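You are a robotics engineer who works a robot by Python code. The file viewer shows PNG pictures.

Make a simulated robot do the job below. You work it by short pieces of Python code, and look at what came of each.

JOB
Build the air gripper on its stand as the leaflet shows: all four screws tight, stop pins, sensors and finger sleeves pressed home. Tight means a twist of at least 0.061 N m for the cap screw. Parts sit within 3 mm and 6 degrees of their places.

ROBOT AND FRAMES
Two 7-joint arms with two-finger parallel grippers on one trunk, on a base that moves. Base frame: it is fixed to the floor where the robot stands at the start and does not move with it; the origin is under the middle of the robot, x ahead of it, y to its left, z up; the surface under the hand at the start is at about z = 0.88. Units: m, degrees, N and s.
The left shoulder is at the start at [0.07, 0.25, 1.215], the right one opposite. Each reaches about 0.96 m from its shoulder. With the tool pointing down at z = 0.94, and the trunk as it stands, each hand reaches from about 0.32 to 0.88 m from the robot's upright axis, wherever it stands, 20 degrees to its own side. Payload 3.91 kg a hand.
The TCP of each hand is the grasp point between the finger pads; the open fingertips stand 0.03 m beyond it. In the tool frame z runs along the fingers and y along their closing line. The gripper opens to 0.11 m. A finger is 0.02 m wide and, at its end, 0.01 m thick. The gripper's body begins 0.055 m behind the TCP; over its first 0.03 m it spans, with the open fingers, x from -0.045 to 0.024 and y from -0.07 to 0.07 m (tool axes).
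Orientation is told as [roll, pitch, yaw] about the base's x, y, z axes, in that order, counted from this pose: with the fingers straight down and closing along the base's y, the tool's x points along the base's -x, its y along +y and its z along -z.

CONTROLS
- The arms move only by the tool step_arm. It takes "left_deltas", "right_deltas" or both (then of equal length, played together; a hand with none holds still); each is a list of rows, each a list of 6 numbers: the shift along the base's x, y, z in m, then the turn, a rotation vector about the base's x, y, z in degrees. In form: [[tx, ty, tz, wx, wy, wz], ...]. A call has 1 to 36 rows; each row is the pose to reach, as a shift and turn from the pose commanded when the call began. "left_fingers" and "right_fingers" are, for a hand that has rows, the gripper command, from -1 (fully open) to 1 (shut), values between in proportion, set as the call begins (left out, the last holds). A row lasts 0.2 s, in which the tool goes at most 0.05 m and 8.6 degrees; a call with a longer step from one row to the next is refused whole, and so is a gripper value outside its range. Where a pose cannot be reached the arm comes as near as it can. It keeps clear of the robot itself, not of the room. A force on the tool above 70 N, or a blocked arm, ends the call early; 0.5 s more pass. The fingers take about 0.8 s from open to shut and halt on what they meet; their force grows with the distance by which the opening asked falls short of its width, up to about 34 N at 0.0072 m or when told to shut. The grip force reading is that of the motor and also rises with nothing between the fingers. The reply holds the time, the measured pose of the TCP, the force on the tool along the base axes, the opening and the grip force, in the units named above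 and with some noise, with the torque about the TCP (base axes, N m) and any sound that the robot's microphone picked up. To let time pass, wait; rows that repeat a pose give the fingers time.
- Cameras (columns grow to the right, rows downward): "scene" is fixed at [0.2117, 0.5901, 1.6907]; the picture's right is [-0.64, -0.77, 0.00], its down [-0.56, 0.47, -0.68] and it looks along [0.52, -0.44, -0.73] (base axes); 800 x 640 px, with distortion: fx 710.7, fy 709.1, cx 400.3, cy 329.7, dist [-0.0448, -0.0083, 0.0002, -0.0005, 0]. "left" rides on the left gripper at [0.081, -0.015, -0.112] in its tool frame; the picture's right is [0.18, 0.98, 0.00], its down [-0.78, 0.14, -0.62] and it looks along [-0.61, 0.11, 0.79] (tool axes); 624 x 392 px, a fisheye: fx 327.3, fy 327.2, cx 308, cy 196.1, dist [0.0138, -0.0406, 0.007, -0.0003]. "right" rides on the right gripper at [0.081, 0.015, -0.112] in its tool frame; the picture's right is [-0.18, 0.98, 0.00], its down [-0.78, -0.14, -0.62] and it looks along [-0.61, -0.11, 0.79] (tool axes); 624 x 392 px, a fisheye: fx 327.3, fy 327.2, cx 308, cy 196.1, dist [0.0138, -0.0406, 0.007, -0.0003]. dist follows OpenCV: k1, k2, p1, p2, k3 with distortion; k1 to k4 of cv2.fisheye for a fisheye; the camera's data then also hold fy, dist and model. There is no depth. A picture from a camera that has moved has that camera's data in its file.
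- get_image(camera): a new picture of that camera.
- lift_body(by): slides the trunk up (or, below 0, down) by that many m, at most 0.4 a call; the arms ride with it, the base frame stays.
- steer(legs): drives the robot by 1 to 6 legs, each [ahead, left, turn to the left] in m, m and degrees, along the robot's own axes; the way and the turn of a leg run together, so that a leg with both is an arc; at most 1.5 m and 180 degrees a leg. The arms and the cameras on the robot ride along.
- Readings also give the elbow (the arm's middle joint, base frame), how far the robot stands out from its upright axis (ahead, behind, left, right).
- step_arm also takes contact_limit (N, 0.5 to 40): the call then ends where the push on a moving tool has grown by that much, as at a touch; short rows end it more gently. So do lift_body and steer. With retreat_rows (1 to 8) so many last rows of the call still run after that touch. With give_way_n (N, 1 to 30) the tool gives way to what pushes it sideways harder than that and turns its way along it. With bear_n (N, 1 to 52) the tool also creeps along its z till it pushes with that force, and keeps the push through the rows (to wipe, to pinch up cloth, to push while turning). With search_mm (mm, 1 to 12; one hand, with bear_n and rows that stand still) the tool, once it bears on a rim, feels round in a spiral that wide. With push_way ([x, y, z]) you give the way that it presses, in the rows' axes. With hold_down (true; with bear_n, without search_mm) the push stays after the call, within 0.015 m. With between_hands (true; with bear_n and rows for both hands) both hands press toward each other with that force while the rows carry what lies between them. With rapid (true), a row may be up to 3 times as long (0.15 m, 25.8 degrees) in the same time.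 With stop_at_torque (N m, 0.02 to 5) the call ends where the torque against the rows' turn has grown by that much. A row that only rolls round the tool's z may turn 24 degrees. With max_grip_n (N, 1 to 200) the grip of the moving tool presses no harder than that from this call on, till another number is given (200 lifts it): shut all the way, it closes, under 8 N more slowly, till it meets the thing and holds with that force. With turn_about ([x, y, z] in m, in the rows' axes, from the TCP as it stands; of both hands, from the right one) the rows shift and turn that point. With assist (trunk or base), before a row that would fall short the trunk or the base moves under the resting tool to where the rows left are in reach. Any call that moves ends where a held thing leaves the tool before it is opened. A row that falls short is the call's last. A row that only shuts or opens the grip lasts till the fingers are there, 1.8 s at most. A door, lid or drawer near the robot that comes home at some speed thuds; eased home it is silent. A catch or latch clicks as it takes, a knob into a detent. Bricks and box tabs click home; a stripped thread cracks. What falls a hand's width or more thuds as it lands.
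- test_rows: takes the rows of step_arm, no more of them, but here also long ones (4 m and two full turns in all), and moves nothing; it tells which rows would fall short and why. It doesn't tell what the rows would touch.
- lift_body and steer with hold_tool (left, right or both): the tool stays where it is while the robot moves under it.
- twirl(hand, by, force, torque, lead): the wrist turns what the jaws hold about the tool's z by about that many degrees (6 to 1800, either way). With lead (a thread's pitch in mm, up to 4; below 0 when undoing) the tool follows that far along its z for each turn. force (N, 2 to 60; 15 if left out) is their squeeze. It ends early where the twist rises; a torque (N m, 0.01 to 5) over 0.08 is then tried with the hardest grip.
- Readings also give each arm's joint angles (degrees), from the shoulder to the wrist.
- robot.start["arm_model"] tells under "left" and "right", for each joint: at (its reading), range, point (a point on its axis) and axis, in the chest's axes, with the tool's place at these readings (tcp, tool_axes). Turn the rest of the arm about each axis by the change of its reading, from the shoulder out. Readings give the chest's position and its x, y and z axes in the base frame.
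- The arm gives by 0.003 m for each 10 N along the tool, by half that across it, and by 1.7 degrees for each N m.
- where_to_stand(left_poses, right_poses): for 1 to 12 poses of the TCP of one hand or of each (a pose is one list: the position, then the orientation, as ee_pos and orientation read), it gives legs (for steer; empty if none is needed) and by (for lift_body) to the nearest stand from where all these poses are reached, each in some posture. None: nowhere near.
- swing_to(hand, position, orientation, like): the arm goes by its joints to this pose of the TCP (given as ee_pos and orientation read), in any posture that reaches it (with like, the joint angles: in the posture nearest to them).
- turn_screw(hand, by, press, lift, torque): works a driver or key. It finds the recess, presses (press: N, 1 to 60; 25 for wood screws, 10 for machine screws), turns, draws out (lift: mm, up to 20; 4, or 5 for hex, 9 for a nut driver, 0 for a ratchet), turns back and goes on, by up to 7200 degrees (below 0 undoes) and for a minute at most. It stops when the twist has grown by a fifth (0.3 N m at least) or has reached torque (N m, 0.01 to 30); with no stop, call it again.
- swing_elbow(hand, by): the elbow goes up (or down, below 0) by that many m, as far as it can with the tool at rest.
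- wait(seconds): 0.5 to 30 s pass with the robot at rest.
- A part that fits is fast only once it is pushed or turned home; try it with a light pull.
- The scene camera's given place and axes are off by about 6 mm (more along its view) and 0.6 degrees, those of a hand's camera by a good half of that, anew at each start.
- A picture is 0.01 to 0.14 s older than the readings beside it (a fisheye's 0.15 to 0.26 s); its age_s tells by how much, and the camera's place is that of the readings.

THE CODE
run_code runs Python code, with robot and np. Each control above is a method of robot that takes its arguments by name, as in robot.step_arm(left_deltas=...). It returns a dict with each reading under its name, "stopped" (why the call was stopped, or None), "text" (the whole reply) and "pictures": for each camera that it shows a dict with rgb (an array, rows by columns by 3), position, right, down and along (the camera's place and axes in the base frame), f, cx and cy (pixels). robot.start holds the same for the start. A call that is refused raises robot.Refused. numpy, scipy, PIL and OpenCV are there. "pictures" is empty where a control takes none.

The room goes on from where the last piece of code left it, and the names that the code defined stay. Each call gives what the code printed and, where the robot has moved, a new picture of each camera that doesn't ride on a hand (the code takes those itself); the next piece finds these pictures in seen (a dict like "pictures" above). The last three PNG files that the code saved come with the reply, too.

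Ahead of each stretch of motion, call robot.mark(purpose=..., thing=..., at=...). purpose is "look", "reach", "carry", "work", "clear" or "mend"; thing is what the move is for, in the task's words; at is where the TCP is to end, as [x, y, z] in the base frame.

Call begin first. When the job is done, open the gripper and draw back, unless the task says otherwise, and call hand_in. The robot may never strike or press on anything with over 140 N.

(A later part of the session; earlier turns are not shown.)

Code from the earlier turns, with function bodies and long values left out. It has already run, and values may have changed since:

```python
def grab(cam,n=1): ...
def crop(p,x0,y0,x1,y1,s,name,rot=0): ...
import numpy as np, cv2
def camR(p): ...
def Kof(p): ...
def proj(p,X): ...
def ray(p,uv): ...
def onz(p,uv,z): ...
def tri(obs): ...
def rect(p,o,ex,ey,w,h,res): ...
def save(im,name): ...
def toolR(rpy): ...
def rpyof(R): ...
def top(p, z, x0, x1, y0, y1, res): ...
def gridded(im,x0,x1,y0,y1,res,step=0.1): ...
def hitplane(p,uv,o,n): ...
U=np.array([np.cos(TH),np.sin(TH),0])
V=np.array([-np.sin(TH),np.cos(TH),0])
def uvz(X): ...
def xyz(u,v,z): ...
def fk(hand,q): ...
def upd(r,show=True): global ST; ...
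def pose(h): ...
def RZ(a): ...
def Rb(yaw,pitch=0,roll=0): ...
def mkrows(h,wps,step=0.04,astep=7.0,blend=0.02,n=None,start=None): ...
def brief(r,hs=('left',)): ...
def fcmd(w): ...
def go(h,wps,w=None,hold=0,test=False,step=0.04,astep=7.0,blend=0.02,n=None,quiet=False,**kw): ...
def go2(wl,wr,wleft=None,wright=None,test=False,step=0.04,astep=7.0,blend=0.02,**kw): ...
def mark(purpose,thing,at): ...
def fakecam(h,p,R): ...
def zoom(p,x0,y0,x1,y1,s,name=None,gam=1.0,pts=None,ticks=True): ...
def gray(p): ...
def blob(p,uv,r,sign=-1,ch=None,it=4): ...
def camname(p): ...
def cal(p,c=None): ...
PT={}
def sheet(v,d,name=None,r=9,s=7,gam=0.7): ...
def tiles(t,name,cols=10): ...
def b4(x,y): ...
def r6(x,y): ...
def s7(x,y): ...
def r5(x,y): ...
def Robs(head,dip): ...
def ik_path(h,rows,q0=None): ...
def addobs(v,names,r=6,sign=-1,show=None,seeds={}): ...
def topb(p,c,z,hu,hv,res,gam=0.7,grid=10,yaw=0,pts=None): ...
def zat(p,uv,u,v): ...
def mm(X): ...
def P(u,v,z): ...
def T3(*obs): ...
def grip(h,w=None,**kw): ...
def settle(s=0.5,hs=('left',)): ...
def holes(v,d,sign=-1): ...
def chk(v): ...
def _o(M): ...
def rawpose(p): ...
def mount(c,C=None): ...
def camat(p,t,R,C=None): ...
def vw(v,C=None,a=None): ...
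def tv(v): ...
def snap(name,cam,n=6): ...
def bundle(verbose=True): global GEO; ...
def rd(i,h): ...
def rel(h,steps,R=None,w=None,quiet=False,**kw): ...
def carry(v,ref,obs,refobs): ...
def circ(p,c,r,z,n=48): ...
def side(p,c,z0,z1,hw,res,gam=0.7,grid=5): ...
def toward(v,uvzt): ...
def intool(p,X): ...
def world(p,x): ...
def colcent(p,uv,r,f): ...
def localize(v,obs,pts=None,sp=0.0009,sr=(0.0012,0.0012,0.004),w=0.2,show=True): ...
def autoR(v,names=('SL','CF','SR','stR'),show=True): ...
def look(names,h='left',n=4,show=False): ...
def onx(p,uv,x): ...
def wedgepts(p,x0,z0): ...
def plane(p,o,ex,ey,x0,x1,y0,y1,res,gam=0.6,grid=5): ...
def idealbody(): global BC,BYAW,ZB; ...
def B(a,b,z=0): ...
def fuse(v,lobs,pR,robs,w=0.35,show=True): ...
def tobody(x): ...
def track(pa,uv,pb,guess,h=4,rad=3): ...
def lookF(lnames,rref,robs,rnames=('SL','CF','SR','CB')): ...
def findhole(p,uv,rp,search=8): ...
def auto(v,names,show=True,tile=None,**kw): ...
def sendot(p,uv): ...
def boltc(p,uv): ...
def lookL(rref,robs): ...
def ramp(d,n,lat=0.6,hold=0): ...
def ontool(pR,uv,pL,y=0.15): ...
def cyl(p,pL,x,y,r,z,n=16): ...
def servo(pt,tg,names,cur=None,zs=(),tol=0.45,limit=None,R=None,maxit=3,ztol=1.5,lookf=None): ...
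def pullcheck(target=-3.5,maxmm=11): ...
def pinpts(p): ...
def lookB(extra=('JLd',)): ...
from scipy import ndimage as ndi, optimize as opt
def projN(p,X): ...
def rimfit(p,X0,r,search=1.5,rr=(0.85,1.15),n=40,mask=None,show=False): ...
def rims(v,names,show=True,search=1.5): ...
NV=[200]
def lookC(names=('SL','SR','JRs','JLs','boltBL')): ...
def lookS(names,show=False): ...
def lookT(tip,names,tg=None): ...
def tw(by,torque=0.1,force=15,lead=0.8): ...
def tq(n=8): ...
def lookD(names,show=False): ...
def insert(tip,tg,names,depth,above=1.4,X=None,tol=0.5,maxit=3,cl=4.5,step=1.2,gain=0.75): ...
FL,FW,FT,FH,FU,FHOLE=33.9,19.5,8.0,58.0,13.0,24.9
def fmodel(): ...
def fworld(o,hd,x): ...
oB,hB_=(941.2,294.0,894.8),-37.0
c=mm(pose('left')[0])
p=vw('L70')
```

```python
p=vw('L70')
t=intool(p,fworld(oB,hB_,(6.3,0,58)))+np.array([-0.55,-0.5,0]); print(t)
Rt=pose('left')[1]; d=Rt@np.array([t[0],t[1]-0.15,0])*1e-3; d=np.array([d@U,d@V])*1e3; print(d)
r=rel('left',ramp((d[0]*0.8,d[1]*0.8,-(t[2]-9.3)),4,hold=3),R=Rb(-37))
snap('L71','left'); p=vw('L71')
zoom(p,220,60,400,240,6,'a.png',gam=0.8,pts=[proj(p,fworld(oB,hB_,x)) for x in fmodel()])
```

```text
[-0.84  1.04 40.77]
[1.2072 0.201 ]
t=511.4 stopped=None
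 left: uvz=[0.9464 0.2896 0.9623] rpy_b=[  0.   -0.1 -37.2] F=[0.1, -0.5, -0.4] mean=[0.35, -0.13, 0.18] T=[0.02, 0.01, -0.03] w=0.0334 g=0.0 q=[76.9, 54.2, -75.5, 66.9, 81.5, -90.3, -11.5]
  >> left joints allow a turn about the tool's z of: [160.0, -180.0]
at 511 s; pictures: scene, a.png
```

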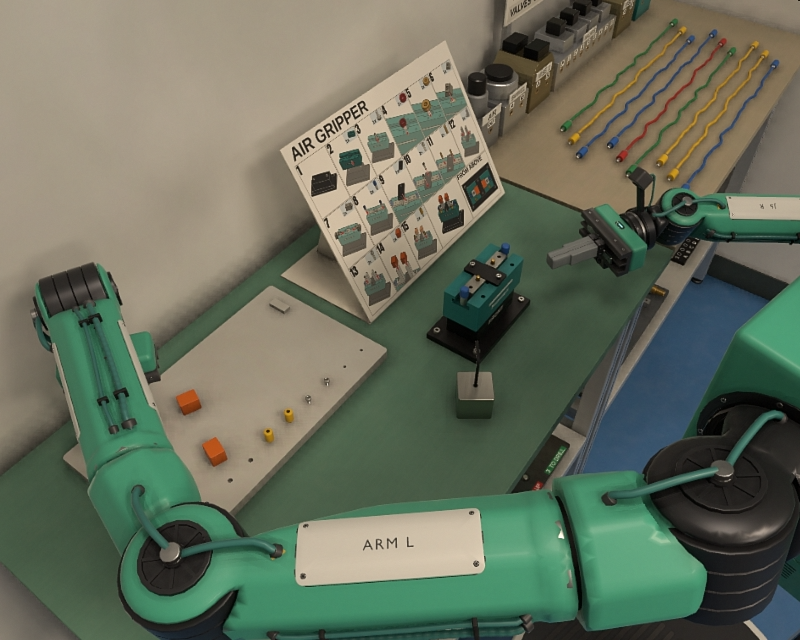

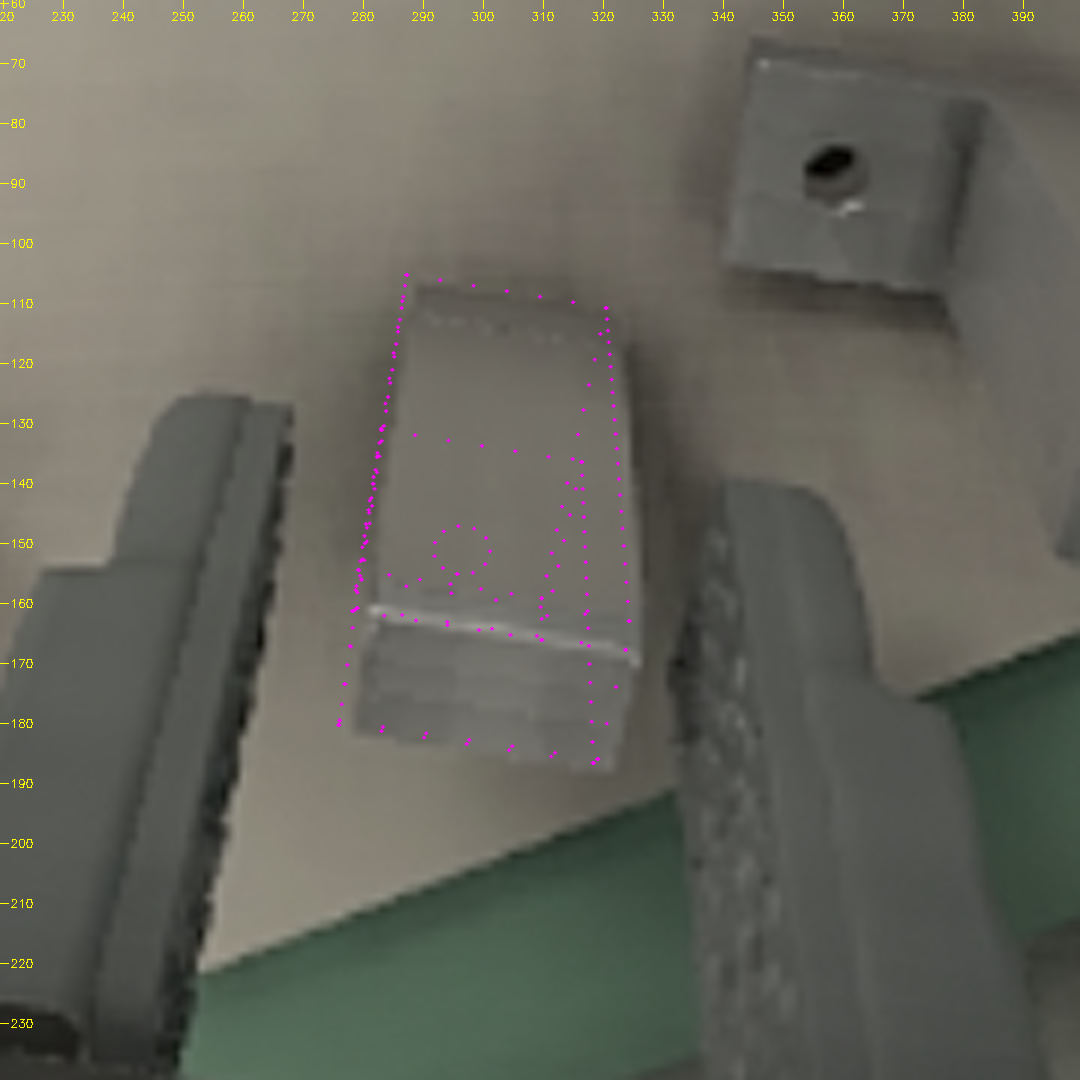

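```python
r=grip('left')
snap('L72','left')
mark('carry','finger',P(690.8,-196.3,1053))
c=mm(pose('left')[0])
r=go('left',[(P(c[0],c[1],1010),None),(P(800,60,1085),Rb(-70)),(P(693,-186,1085),Rb(-90.15)),(P(690.8,-196.3,1080),Rb(-90.15)),(P(690.8,-196.3,1066),Rb(-90.15))],hold=3,blend=0.015)
snap('L73','left'); snap('R73','right')
zoom(vw('L73'),210,0,410,200,6,'a.png',gam=0.6)
zoom(vw('R73'),300,5,410,115,10,'b.png',gam=0.6)
```

```text
t=512.0 stopped=None
 left: uvz=[0.9468 0.2892 0.9621] rpy_b=[  0.    0.  -37.2] F=[0.0, 0.1, 0.2] mean=[-0.29, -0.28, -0.13] T=[-0.01, -0.02, 0.01] w=0.019 g=34.5 q=[76.9, 54.0, -75.5, 66.7, 81.5, -90.4, -11.6]
  >> left joints allow a turn about the tool's z of: [160.0, -180.0]
t=516.8 stopped=None
 left: uvz=[ 0.6894 -0.1968  1.0666] rpy_b=[ -0.1   0.2 -89.5] F=[1.0, -0.1, -0.8] mean=[-0.13, -0.02, -0.58] T=[0.01, 0.0, -0.01] w=0.019 g=34.3 q=[88.1, 14.4, -80.3, 94.2, 88.8, -99.5, 3.9]
  >> left joints allow a turn about the tool's z of: [170.0, -170.0]
at 517 s; pictures: scene, a.png, b.png
```

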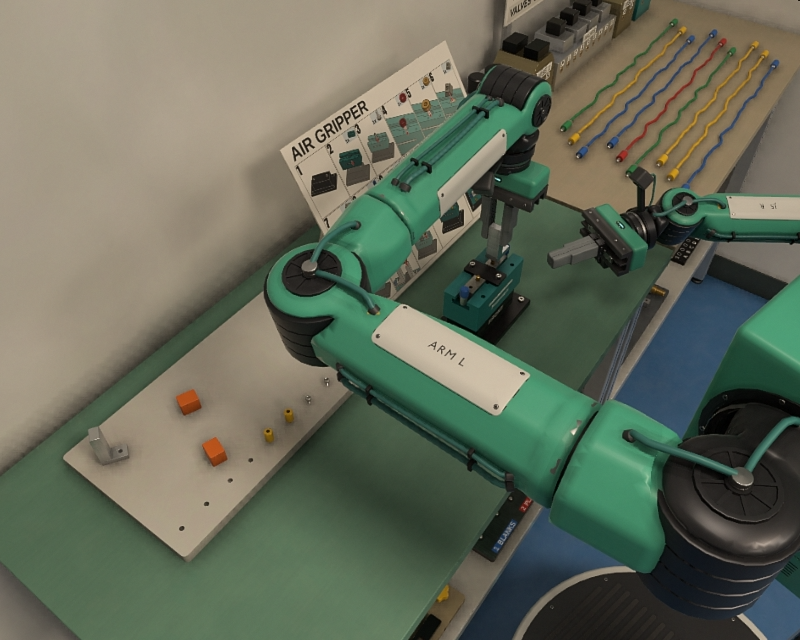

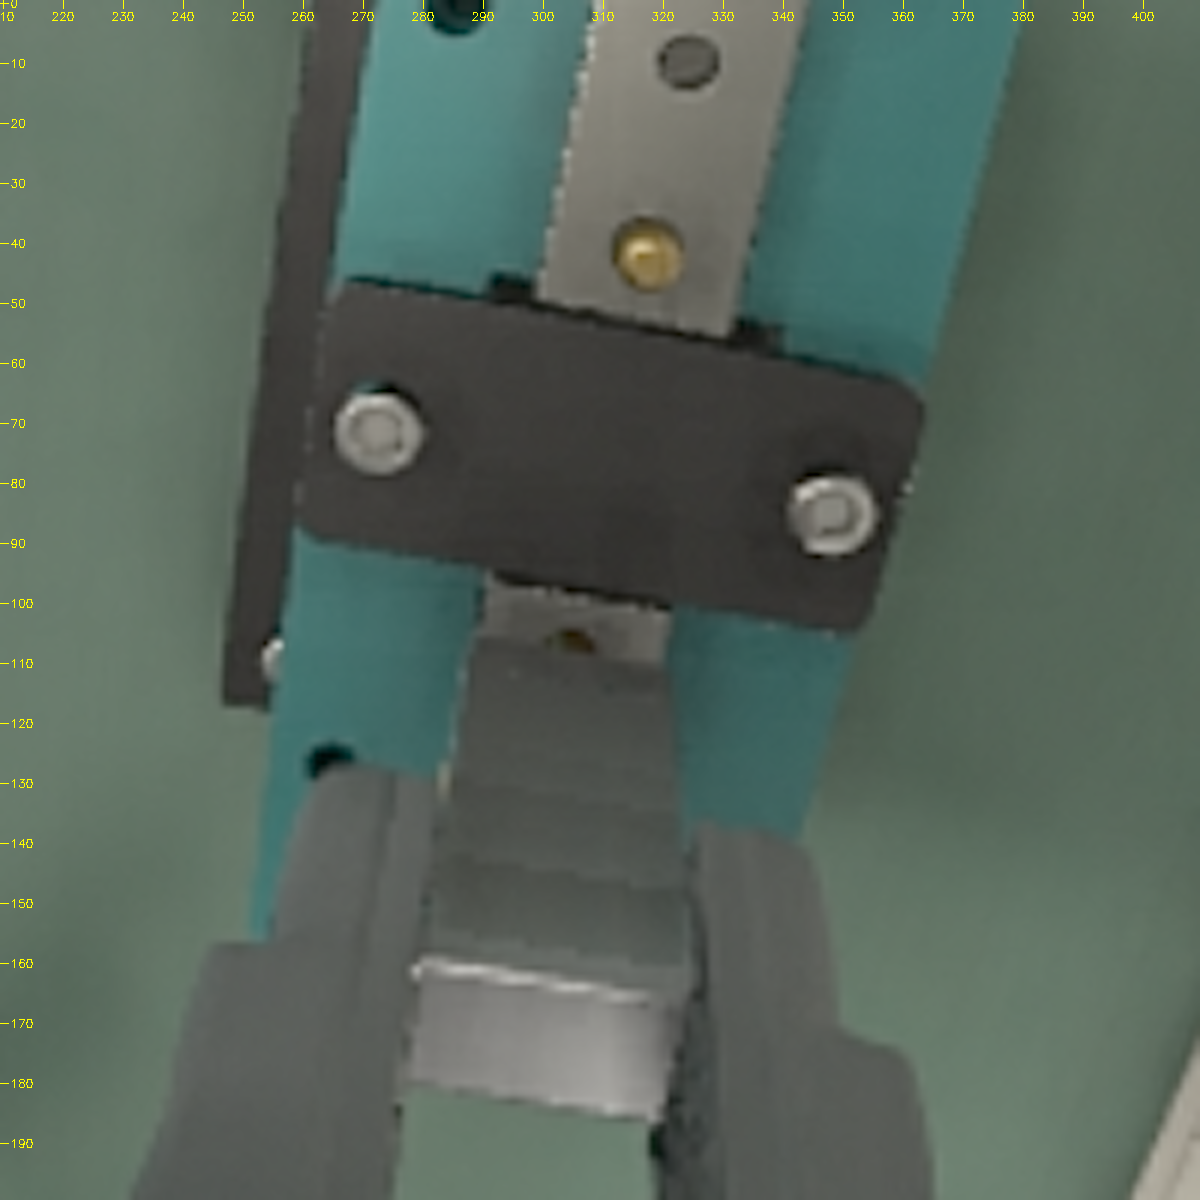

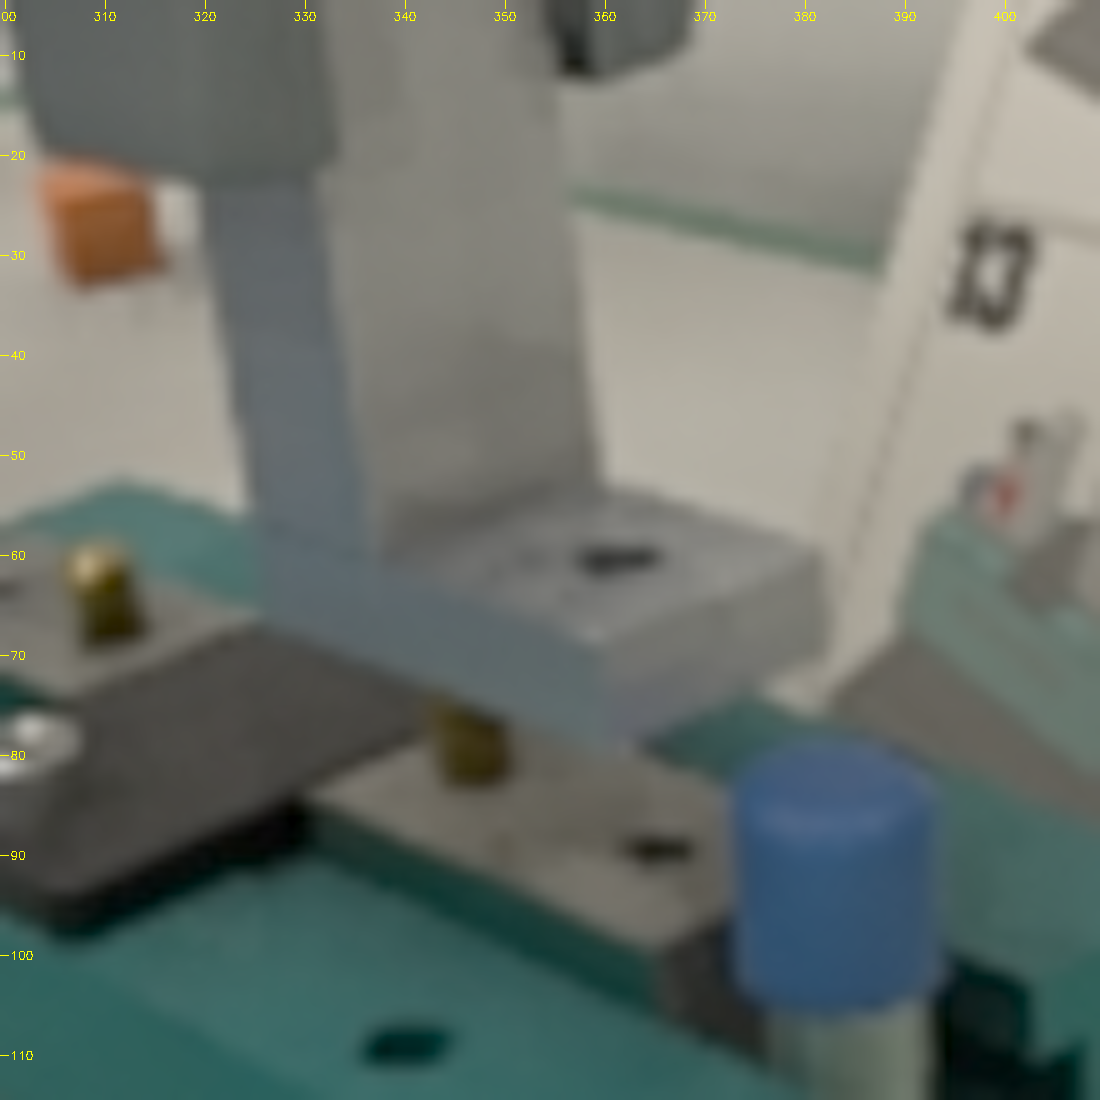

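```python
from scipy.spatial.transform import Rotation as Rot
o=rims('L73',('JLs','hF','hB'))
p=vw('L73'); autoR('R73',('SR',)); pR=vw('R73')
print('R check',[ (k,np.round(proj(pR,PT[k]),1)) for k in('hF','JRs','SL')], blob(pR,(365.3,89.4),3.2))
w=FW/2
def fitfinger(obs,o0,hd0,free=True):
    def pose_(a): return np.array(o0)+a[:3], Rot.from_euler('xyz',[a[3],a[4],hd0+a[5]],degrees=True).as_matrix()
    def res(a):
        o_,R_=pose_(a); e=[]
        for v,x,uv in obs: e+=list(proj(vw(v),P(*(o_+R_@np.array(x,float))))-uv)
        return np.array(e+[a[3]*0.7,a[4]*0.5])
    s=opt.least_squares(res,np.zeros(6),diff_step=1e-3,x_scale=1,jac=lambda a:np.array([(res(a+d)-res(a-d))/0.02 for d in np.eye(6)*0.01]).T)
    o_,R_=pose_(s.x); print('origin',o_.round(2),'tilt',s.x[3:5].round(2),'heading',round(hd0+s.x[5],2)); print(s.fun[:-2].reshape(-1,2).round(1).tolist())
    return o_,R_
obs=[('L73',(0,-w,0),(288.2,105.4)),('L73',(0,w,0),(320.7,110.6)),('L73',(11.5,-w,58),(276.7,180)),('L73',(11.5,w,58),(319.3,186.3)),
('R73',(24.9,0,8),blob(pR,(361.6,60.6),3.5)),('R73',(33.9,-w,8),(359.3,68.7)),('R73',(33.9,w,8),(381.8,59.7)),('R73',(33.9,-w,0),(360.5,79.7)),('R73',(0,-w,0),(325.7,67.3)),('R73',(13,-w,8),(337.5,60.5))]
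o_,R_=fitfinger(obs,(690,-190,998),-90)
print('dowel hole',(o_+R_@[5.9,0,0]).round(2),'screw hole',(o_+R_@[24.9,0,0]).round(2))
print('jaw screw hole',mm(onz(pR,blob(pR,(365.3,89.4),3.2),0.9857)),mm(PT['JRs']))
M=[P(*(o_+R_@x)) for x in fmodel()]
zoom(pR,310,30,400,100,12,'b.png',gam=0.6,pts=[proj(pR,x) for x in M]+list(circ(pR,(690.9,-196),3,985.7,n=16))+list(circ(pR,(690.8,-214.9),2.5,985.7,n=16)))
zoom(p,265,90,345,195,10,'a.png',gam=0.6,pts=[proj(p,x) for x in M]+list(circ(p,(690.9,-196),3,985.7,n=16)))
```

```text
L73 adj [ 0.8 -0.8  0.7] [-0.   -0.   -0.45] res {'JLs': [0.31, -0.06], 'hF': [-0.08, 0.11], 'hB': [-0.18, -0.02]} tcp [ 690.1 -196.9 1066.8] rpy [ -0.23   0.3  -89.82]
R73 adj [-0.4 -0.  -0.4] [-0.    0.    0.01] res {'SR': [-0.01, 0.02]} tcp [ 606.6 -274.8  990.9] rpy [  -0.32   84.09 -123.13]
R check [('hF', array([301.9,  79. ])), ('JRs', array([365.1,  89.2])), ('SL', array([276.8,  77.5]))] [365.4251  89.5181]
origin [ 689.86 -189.93  999.19] tilt [-0.29  0.93] heading -89.67
[[-0.6, -0.3], [0.0, -0.1], [-0.1, -0.0], [0.1, -0.1], [0.3, -0.4], [-0.2, -0.2], [0.4, -0.4], [-0.2, 0.7], [1.0, -0.3], [-0.3, 0.1]]
dowel hole [ 689.9  -195.83  999.09] screw hole [ 690.01 -214.83  998.78]
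jaw screw hole [ 690.6 -215.6  985.7] [ 690.8 -215.   985.7]
at 517 s; pictures: b.png, a.png
```

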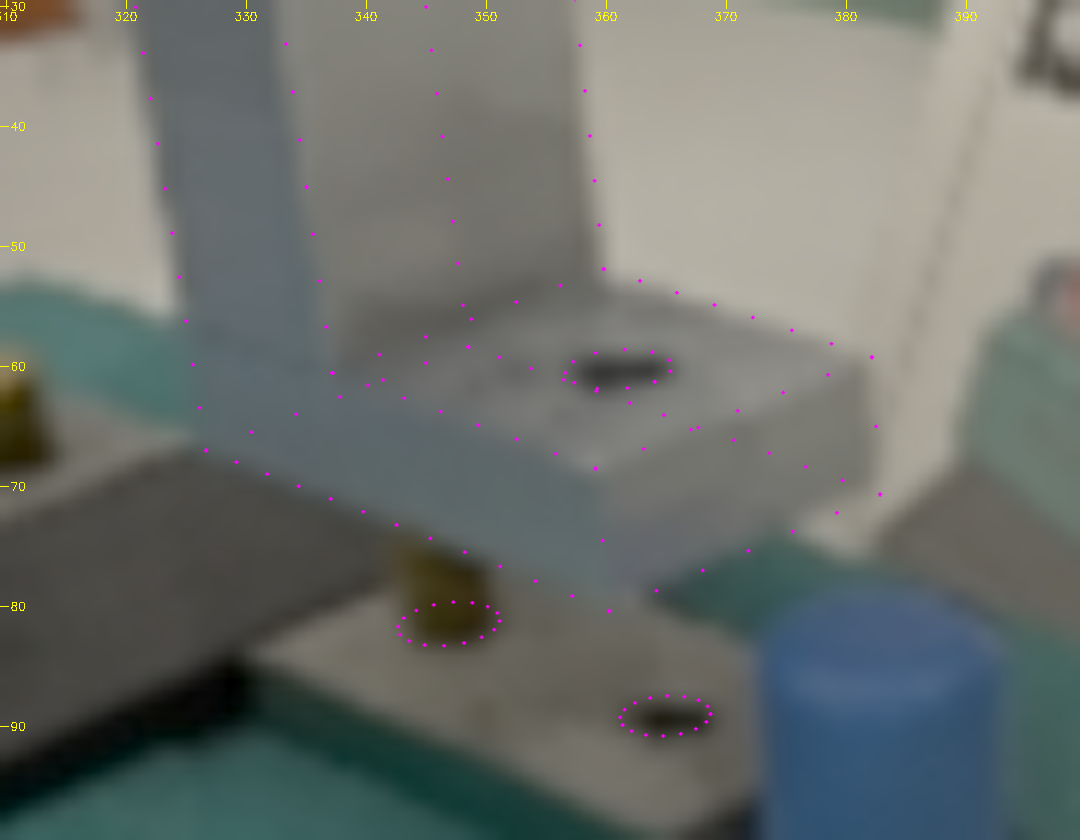

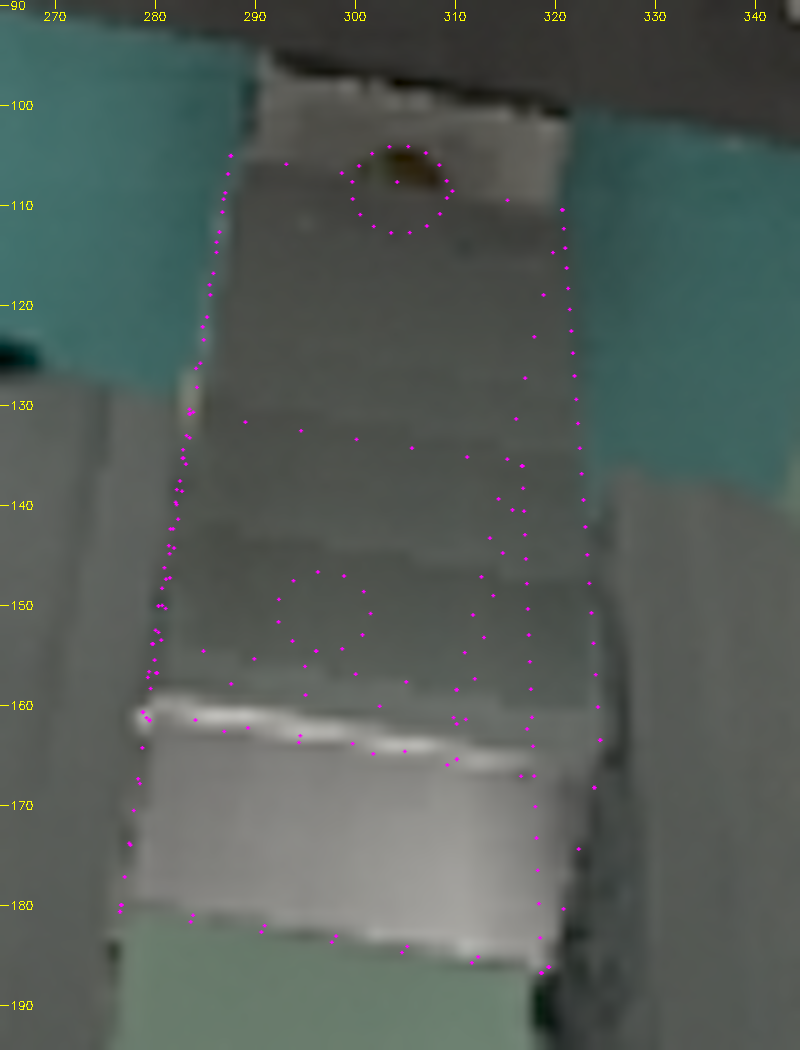

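```python
tipF=intool(p,P(*(o_+R_@[5.9,0,0]))); tipS=intool(p,P(*(o_+R_@[24.9,0,0]))); print(tipF,tipS)
tg=(690.9,-196.1,992.7)
r=rel('left',ramp((0.85,-0.2,-4.8),2,hold=3),R=Rb(-90.6),quiet=True)
X=insert(tipF,tg,('JLs','hF','hB'),8.0,gain=0.8)
p=vw('L%d'%NV[0]); print('screw hole',mm(world(p,tipS)))
snap('R74','right'); zoom(vw('R74'),300,25,410,115,10,'b.png',gam=0.6)
```

```text
[ 0.71  0.09 67.73] [-18.29   0.14  67.94]
L235 adj [-0.6  2.4  1.2] [ 0.02  0.01 -0.3 ] res {'JLs': [0.35, -0.16], 'hF': [-0.16, 0.16], 'hB': [-0.14, -0.04]} tcp [ 691.  -194.7 1061.8] rpy [ -0.     0.28 -91.32]
tip [ 691.1 -193.6  994.1] to go [-0.2 -2.5 -1.4]
L236 adj [0.  0.4 0.8] [ 0.01  0.   -0.47] res {'JLs': [0.3, -0.13], 'hF': [-0.07, 0.11], 'hB': [-0.21, 0.01]} tcp [ 690.3 -196.9 1061.2] rpy [  0.08   0.25 -91.44]
tip [ 690.5 -195.9  993.4] to go [ 0.4 -0.2 -0.7]
t=521.1 stopped=None
 left: uvz=[ 0.6909 -0.1983  1.0525] rpy_b=[  0.    0.1 -91. ] F=[0.8, 0.5, -0.7] mean=None T=[0.0, -0.01, -0.01] w=0.0188 g=34.3 q=[87.0, 14.3, -80.9, 94.2, 87.6, -98.6, 2.2]
  >> left joints allow a turn about the tool's z of: [170.0, -170.0]
L237 adj [0.1 0.1 1.5] [ 0.01 -0.   -0.46] res {'JLs': [0.29, -0.13], 'hF': [-0.1, 0.12], 'hB': [-0.16, 0.02]} tcp [ 690.7 -197.2 1053.8] rpy [ -0.14   0.21 -91.46]
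tip [ 690.6 -196.2  986.1] to go [0.3 0.1 6.6]
screw hole [ 690.2 -215.2  985.8]
at 521 s; pictures: scene, b.png
```

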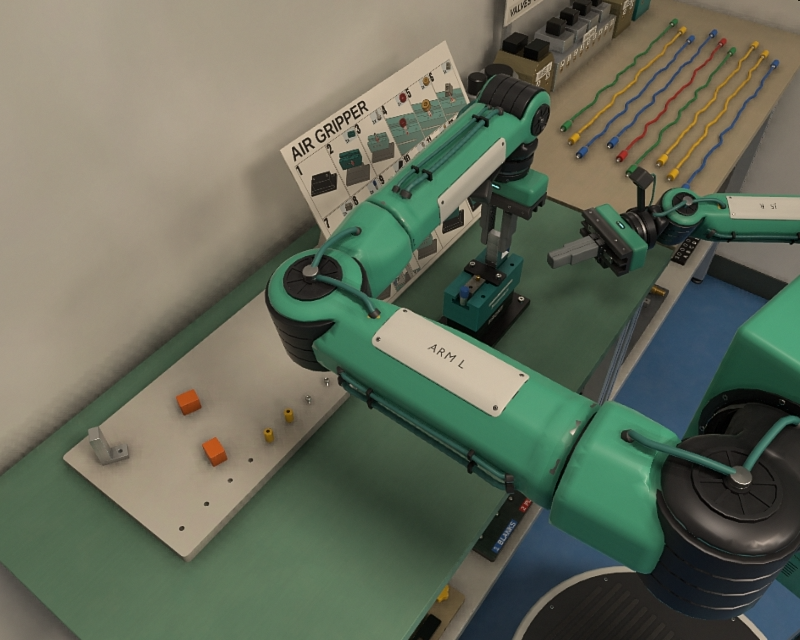

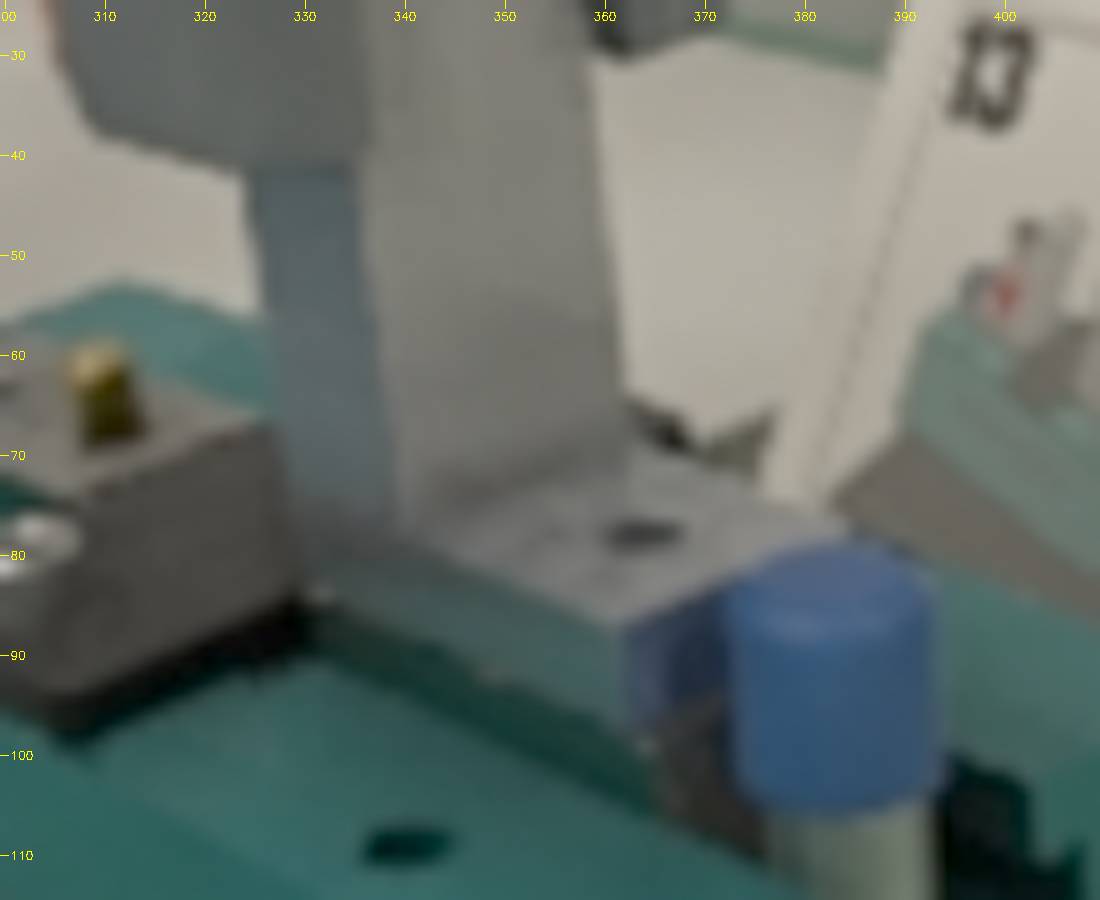

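```python
d=0.25*U*1e-3
rows=[[d[0],d[1],-0.0001,0,0,0.9],[d[0],d[1],-0.0006,0,0,0.9]]+[[d[0],d[1],-0.0011,0,0,0.9]]*3
r=robot.step_arm(left_deltas=rows,contact_limit=6); upd(r,show=False); brief(r)
v,X=lookT(tipF,('JLs','hF','hB'),tg); p=vw(v); print('screw hole',mm(world(p,tipS)))
snap('R75','right'); autoR('R75',('SR',)); pR=vw('R75')
uv=blob(pR,(364,78.3),3.5); print(uv,mm(onz(pR,uv,0.9937)),proj(pR,P(690.8,-215.1,993.7)))
zoom(pR,315,50,400,112,13,'b.png',gam=0.6,pts=[proj(pR,fworld((690.85,-190.2,985.7),-90.15,x)) for x in fmodel()])
```

```text
t=522.3 stopped=None
 left: uvz=[ 0.6912 -0.1981  1.0522] rpy_b=[ -0.2  -0.1 -90.1] F=[0.1, -1.1, 1.9] mean=[0.28, -0.51, 1.6] T=[0.01, 0.01, -0.01] w=0.0188 g=33.6 q=[86.9, 14.5, -80.8, 94.3, 87.5, -98.4, 3.1]
  >> left joints allow a turn about the tool's z of: [170.0, -170.0]
L238 adj [0.6 0.7 1.3] [ 0.01  0.   -0.41] res {'JLs': [0.52, -0.14], 'hF': [-0.14, 0.24], 'hB': [-0.2, -0.09]} tcp [ 691.  -196.6 1053.1] rpy [  0.02  -0.03 -90.41]
tip [ 691.1 -196.   985.4] to go [-0.2 -0.1  7.3]
screw hole [ 691.  -215.   985.2]
R75 adj [-0.5  0.1 -0.4] [-0.    0.    0.01] res {'SR': [-0.01, 0.02]} tcp [ 606.3 -274.7  990.9] rpy [  -0.34   84.1  -123.13]
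[364.1447  78.9482] [ 690.  -215.7  993.7] [364.4052  78.2771]
at 522 s; pictures: scene, b.png
```

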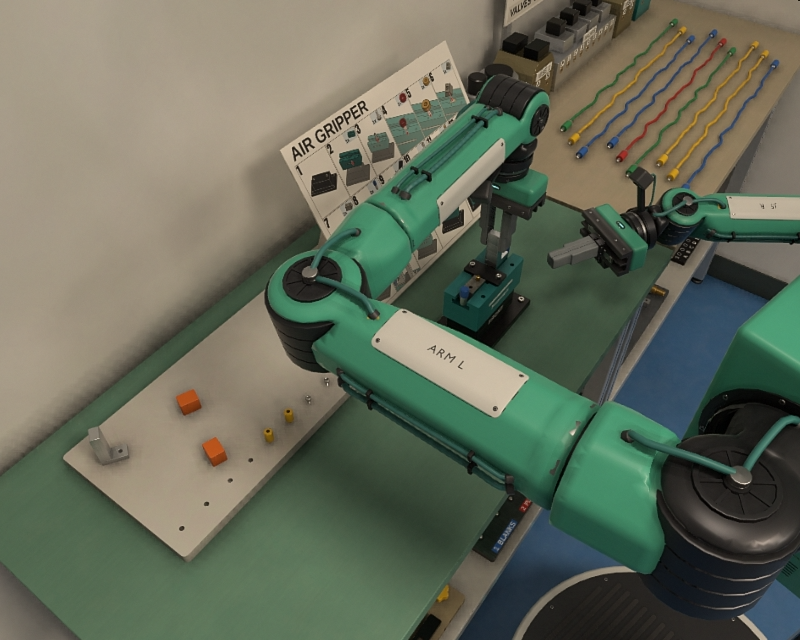

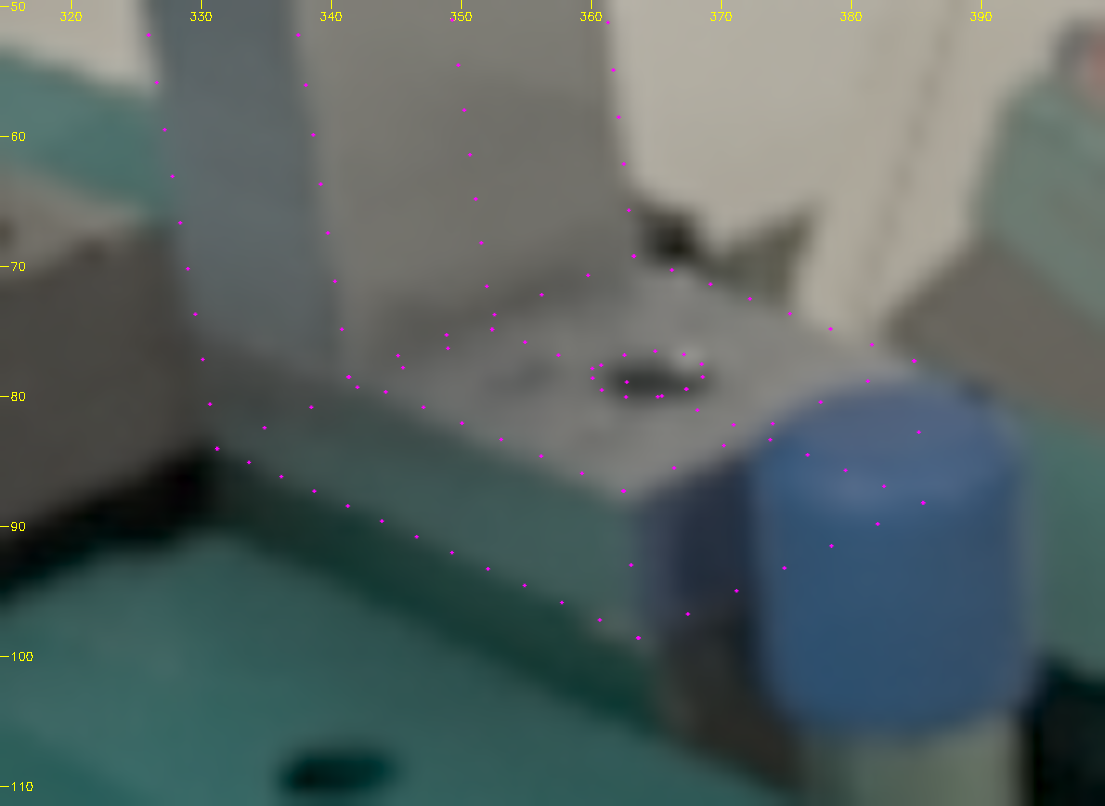

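```python
hA_=-124.4; cA=np.array([950.4,343.3]); oA=(cA[0]-6.3*np.cos(np.radians(hA_)),cA[1]-6.3*np.sin(np.radians(hA_)),894.8)
mark('clear','finger',P(691,-196.6,1085))
r=rel('left',[(0,0,0.3),(0,0,0.6),(0,0,4),(0,0,22)],w=0.033,quiet=True)
mark('reach','finger',P(cA[0],cA[1],962))
W=[(P(692,-192,1090),None),(P(800,80,1085),Rb(-15)),(P(cA[0],cA[1],1030),Rb(55.6)),(P(cA[0],cA[1],994),Rb(55.6))]
x=go('left',W,test=True)
if 'every row' in x['text']:
    r=go('left',W,hold=3)
    snap('L76','left'); snap('R76','right')
    p=vw('L76')
    zoom(p,220,40,400,220,6,'a.png',gam=0.8,pts=[proj(p,fworld(oA,hA_,x)) for x in fmodel()])
    zoom(vw('R76'),290,0,410,115,9,'b.png',gam=0.6)
```

```text
23 rows; every row is in reach
Traceback (most recent call last):
  File "code168", line 7, in <module>
    if 'every row' in x['text']:
                      ~^^^^^^^^
TypeError: 'NoneType' object is not subscriptable
at 524 s; pictures: scene
```

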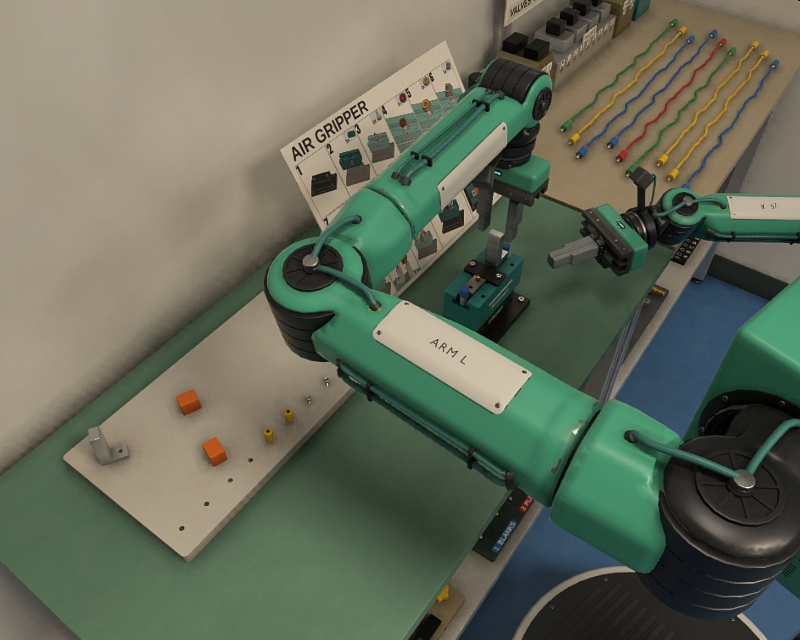

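```python
r=go('left',W,hold=3)
snap('L76','left'); snap('R76','right')
p=vw('L76')
zoom(p,220,40,400,220,6,'a.png',gam=0.8,pts=[proj(p,fworld(oA,hA_,x)) for x in fmodel()])
zoom(vw('R76'),290,0,410,115,9,'b.png',gam=0.6)
```

```text
t=530.2 stopped=None
 left: uvz=[0.9521 0.3431 0.9926] rpy_b=[ 0.2 -0.2 55.6] F=[0.5, 0.0, -0.6] mean=[0.31, 0.02, -0.37] T=[0.02, -0.02, 0.03] w=0.033 g=0.1 q=[80.8, 56.7, -77.8, 62.8, 83.3, -91.7, 74.9]
  >> left joints allow a turn about the tool's z of: [240.0, -90.0]
at 530 s; pictures: scene, a.png, b.png
```

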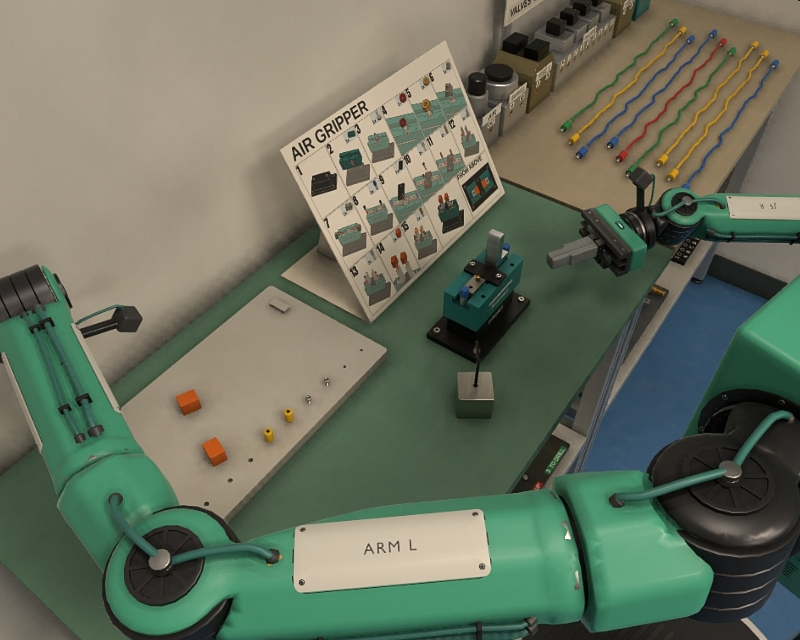

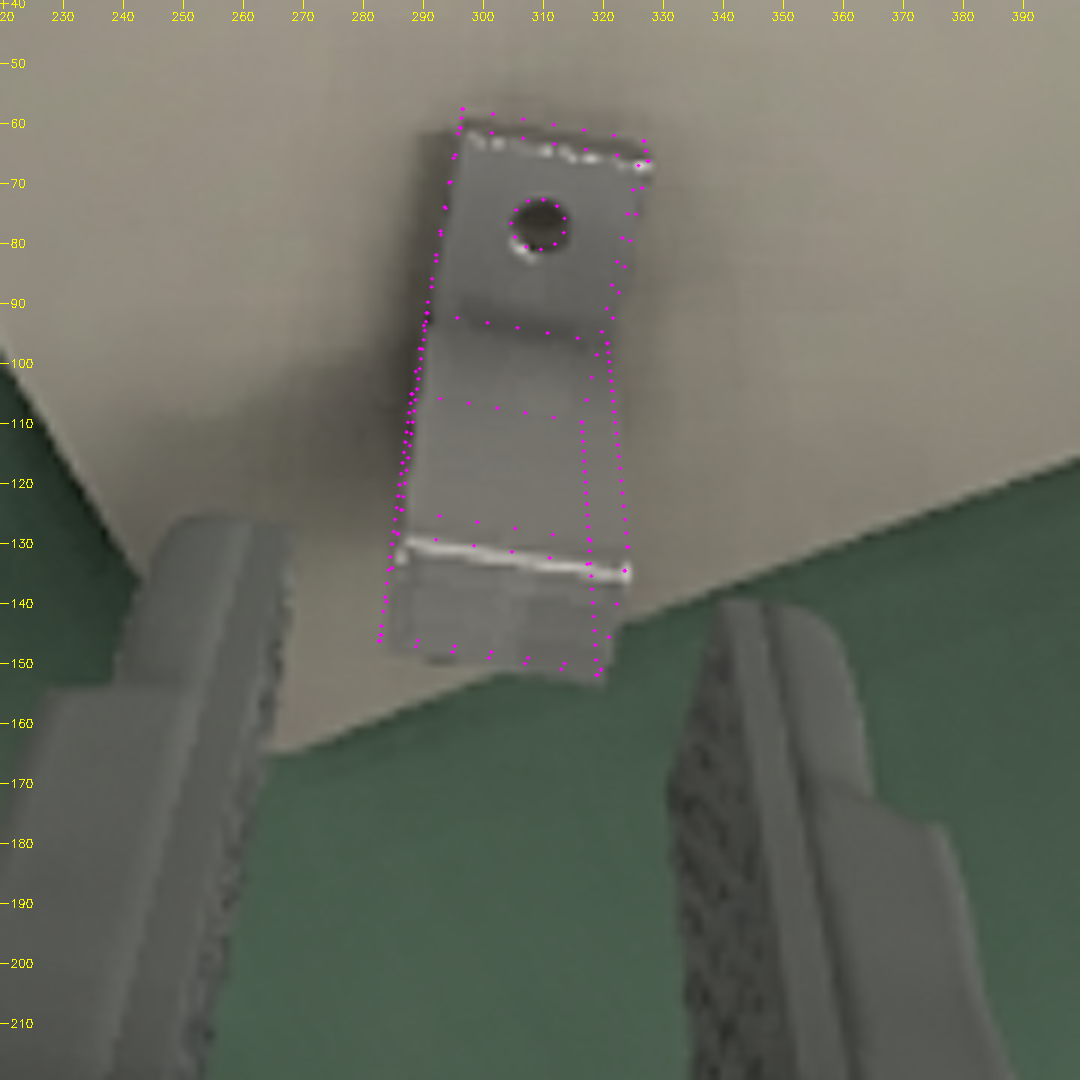

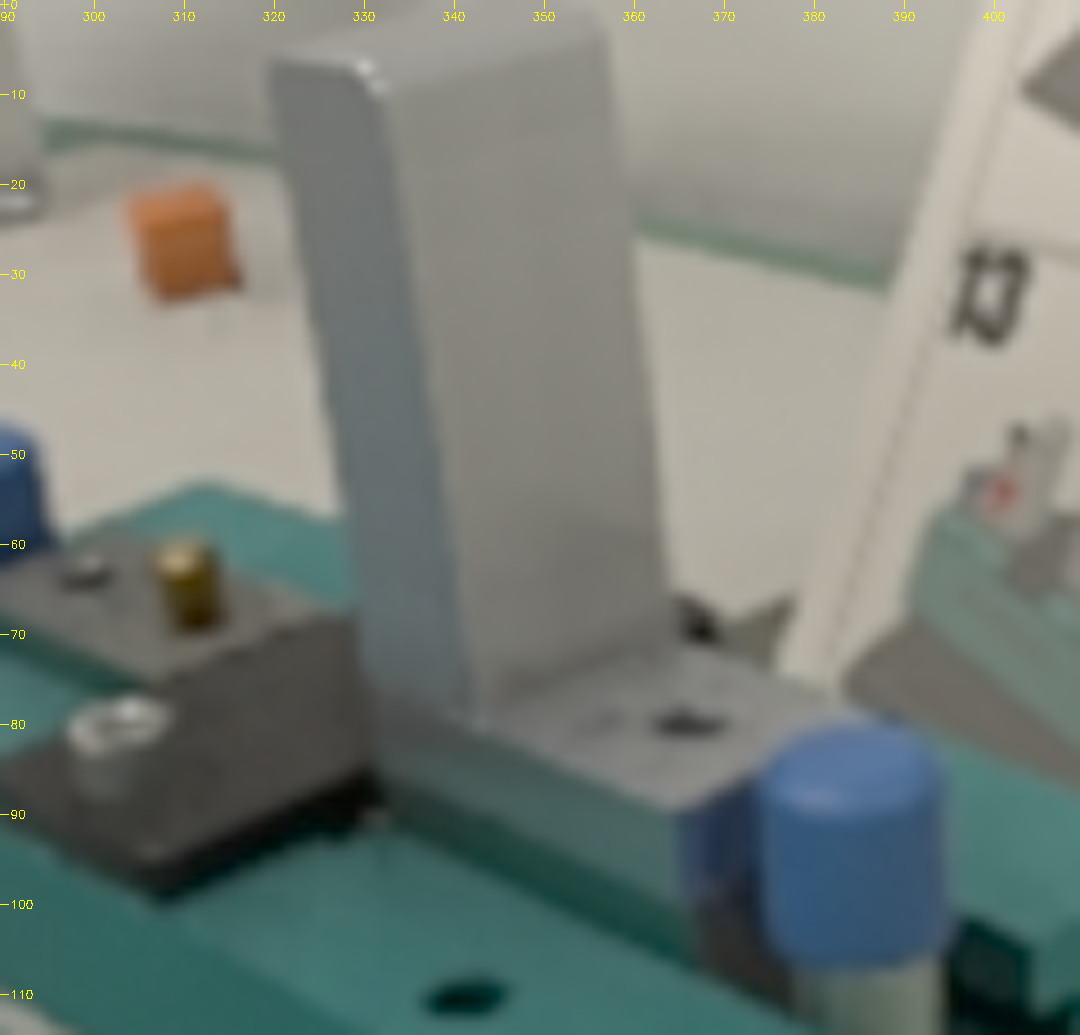

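```python
p=vw('L76')
t=intool(p,fworld(oA,hA_,(6.3,0,58)))+np.array([-0.7,0.5,0]); print(t)
Rt=pose('left')[1]; d=Rt@np.array([t[0],t[1]-0.15,0])*1e-3; d=np.array([d@U,d@V])*1e3; print(d)
r=rel('left',ramp((d[0]*0.8,d[1]*0.8,-(t[2]-9.3)),4,hold=2),R=Rb(55.6))
snap('L77','left')
r=grip('left')
snap('L78','left')
mark('carry','finger',P(690.6,-151.9,1053))
c=mm(pose('left')[0])
r=go('left',[(P(c[0],c[1],1005),None),(P(800,90,1075),Rb(-20)),(P(693,-142,1082),Rb(-90.15)),(P(690.6,-151.9,1078),Rb(-90.15)),(P(690.6,-151.9,1065),Rb(-90.15))],hold=3,blend=0.015)
snap('L79','left'); snap('R79','right')
zoom(vw('L79'),210,0,410,200,6,'a.png',gam=0.6)
zoom(vw('R79'),260,5,370,100,10,'b.png',gam=0.6)
```

```text
[-0.46  1.44 39.73]
[-0.8045  1.1083]
t=531.5 stopped=None
 left: uvz=[0.9497 0.3438 0.9615] rpy_b=[ 0.2 -0.2 55.7] F=[0.0, 0.6, -0.4] mean=[-0.08, -0.23, -0.21] T=[-0.02, 0.02, 0.0] w=0.033 g=0.1 q=[77.9, 56.6, -77.7, 62.5, 82.9, -88.8, 74.8]
  >> left joints allow a turn about the tool's z of: [240.0, -90.0]
t=532.1 stopped=None
 left: uvz=[0.9495 0.3438 0.9632] rpy_b=[-0.1  0.  55.7] F=[0.8, 0.4, 2.0] mean=[-0.04, 0.02, 0.54] T=[-0.03, 0.01, 0.01] w=0.0189 g=34.0 q=[77.8, 56.7, -77.5, 62.5, 83.1, -88.7, 74.6]
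  >> left joints allow a turn about the tool's z of: [240.0, -90.0]
t=538.4 stopped=None
 left: uvz=[ 0.6929 -0.1522  1.0641] rpy_b=[  0.1   0.  -90. ] F=[0.3, 0.4, -0.9] mean=[0.26, 0.09, -0.74] T=[0.0, -0.01, -0.01] w=0.0189 g=33.8 q=[87.0, 20.8, -79.6, 100.5, 88.5, -99.6, 3.0]
  >> left joints allow a turn about the tool's z of: [170.0, -170.0]
at 538 s; pictures: scene, a.png, b.png
```

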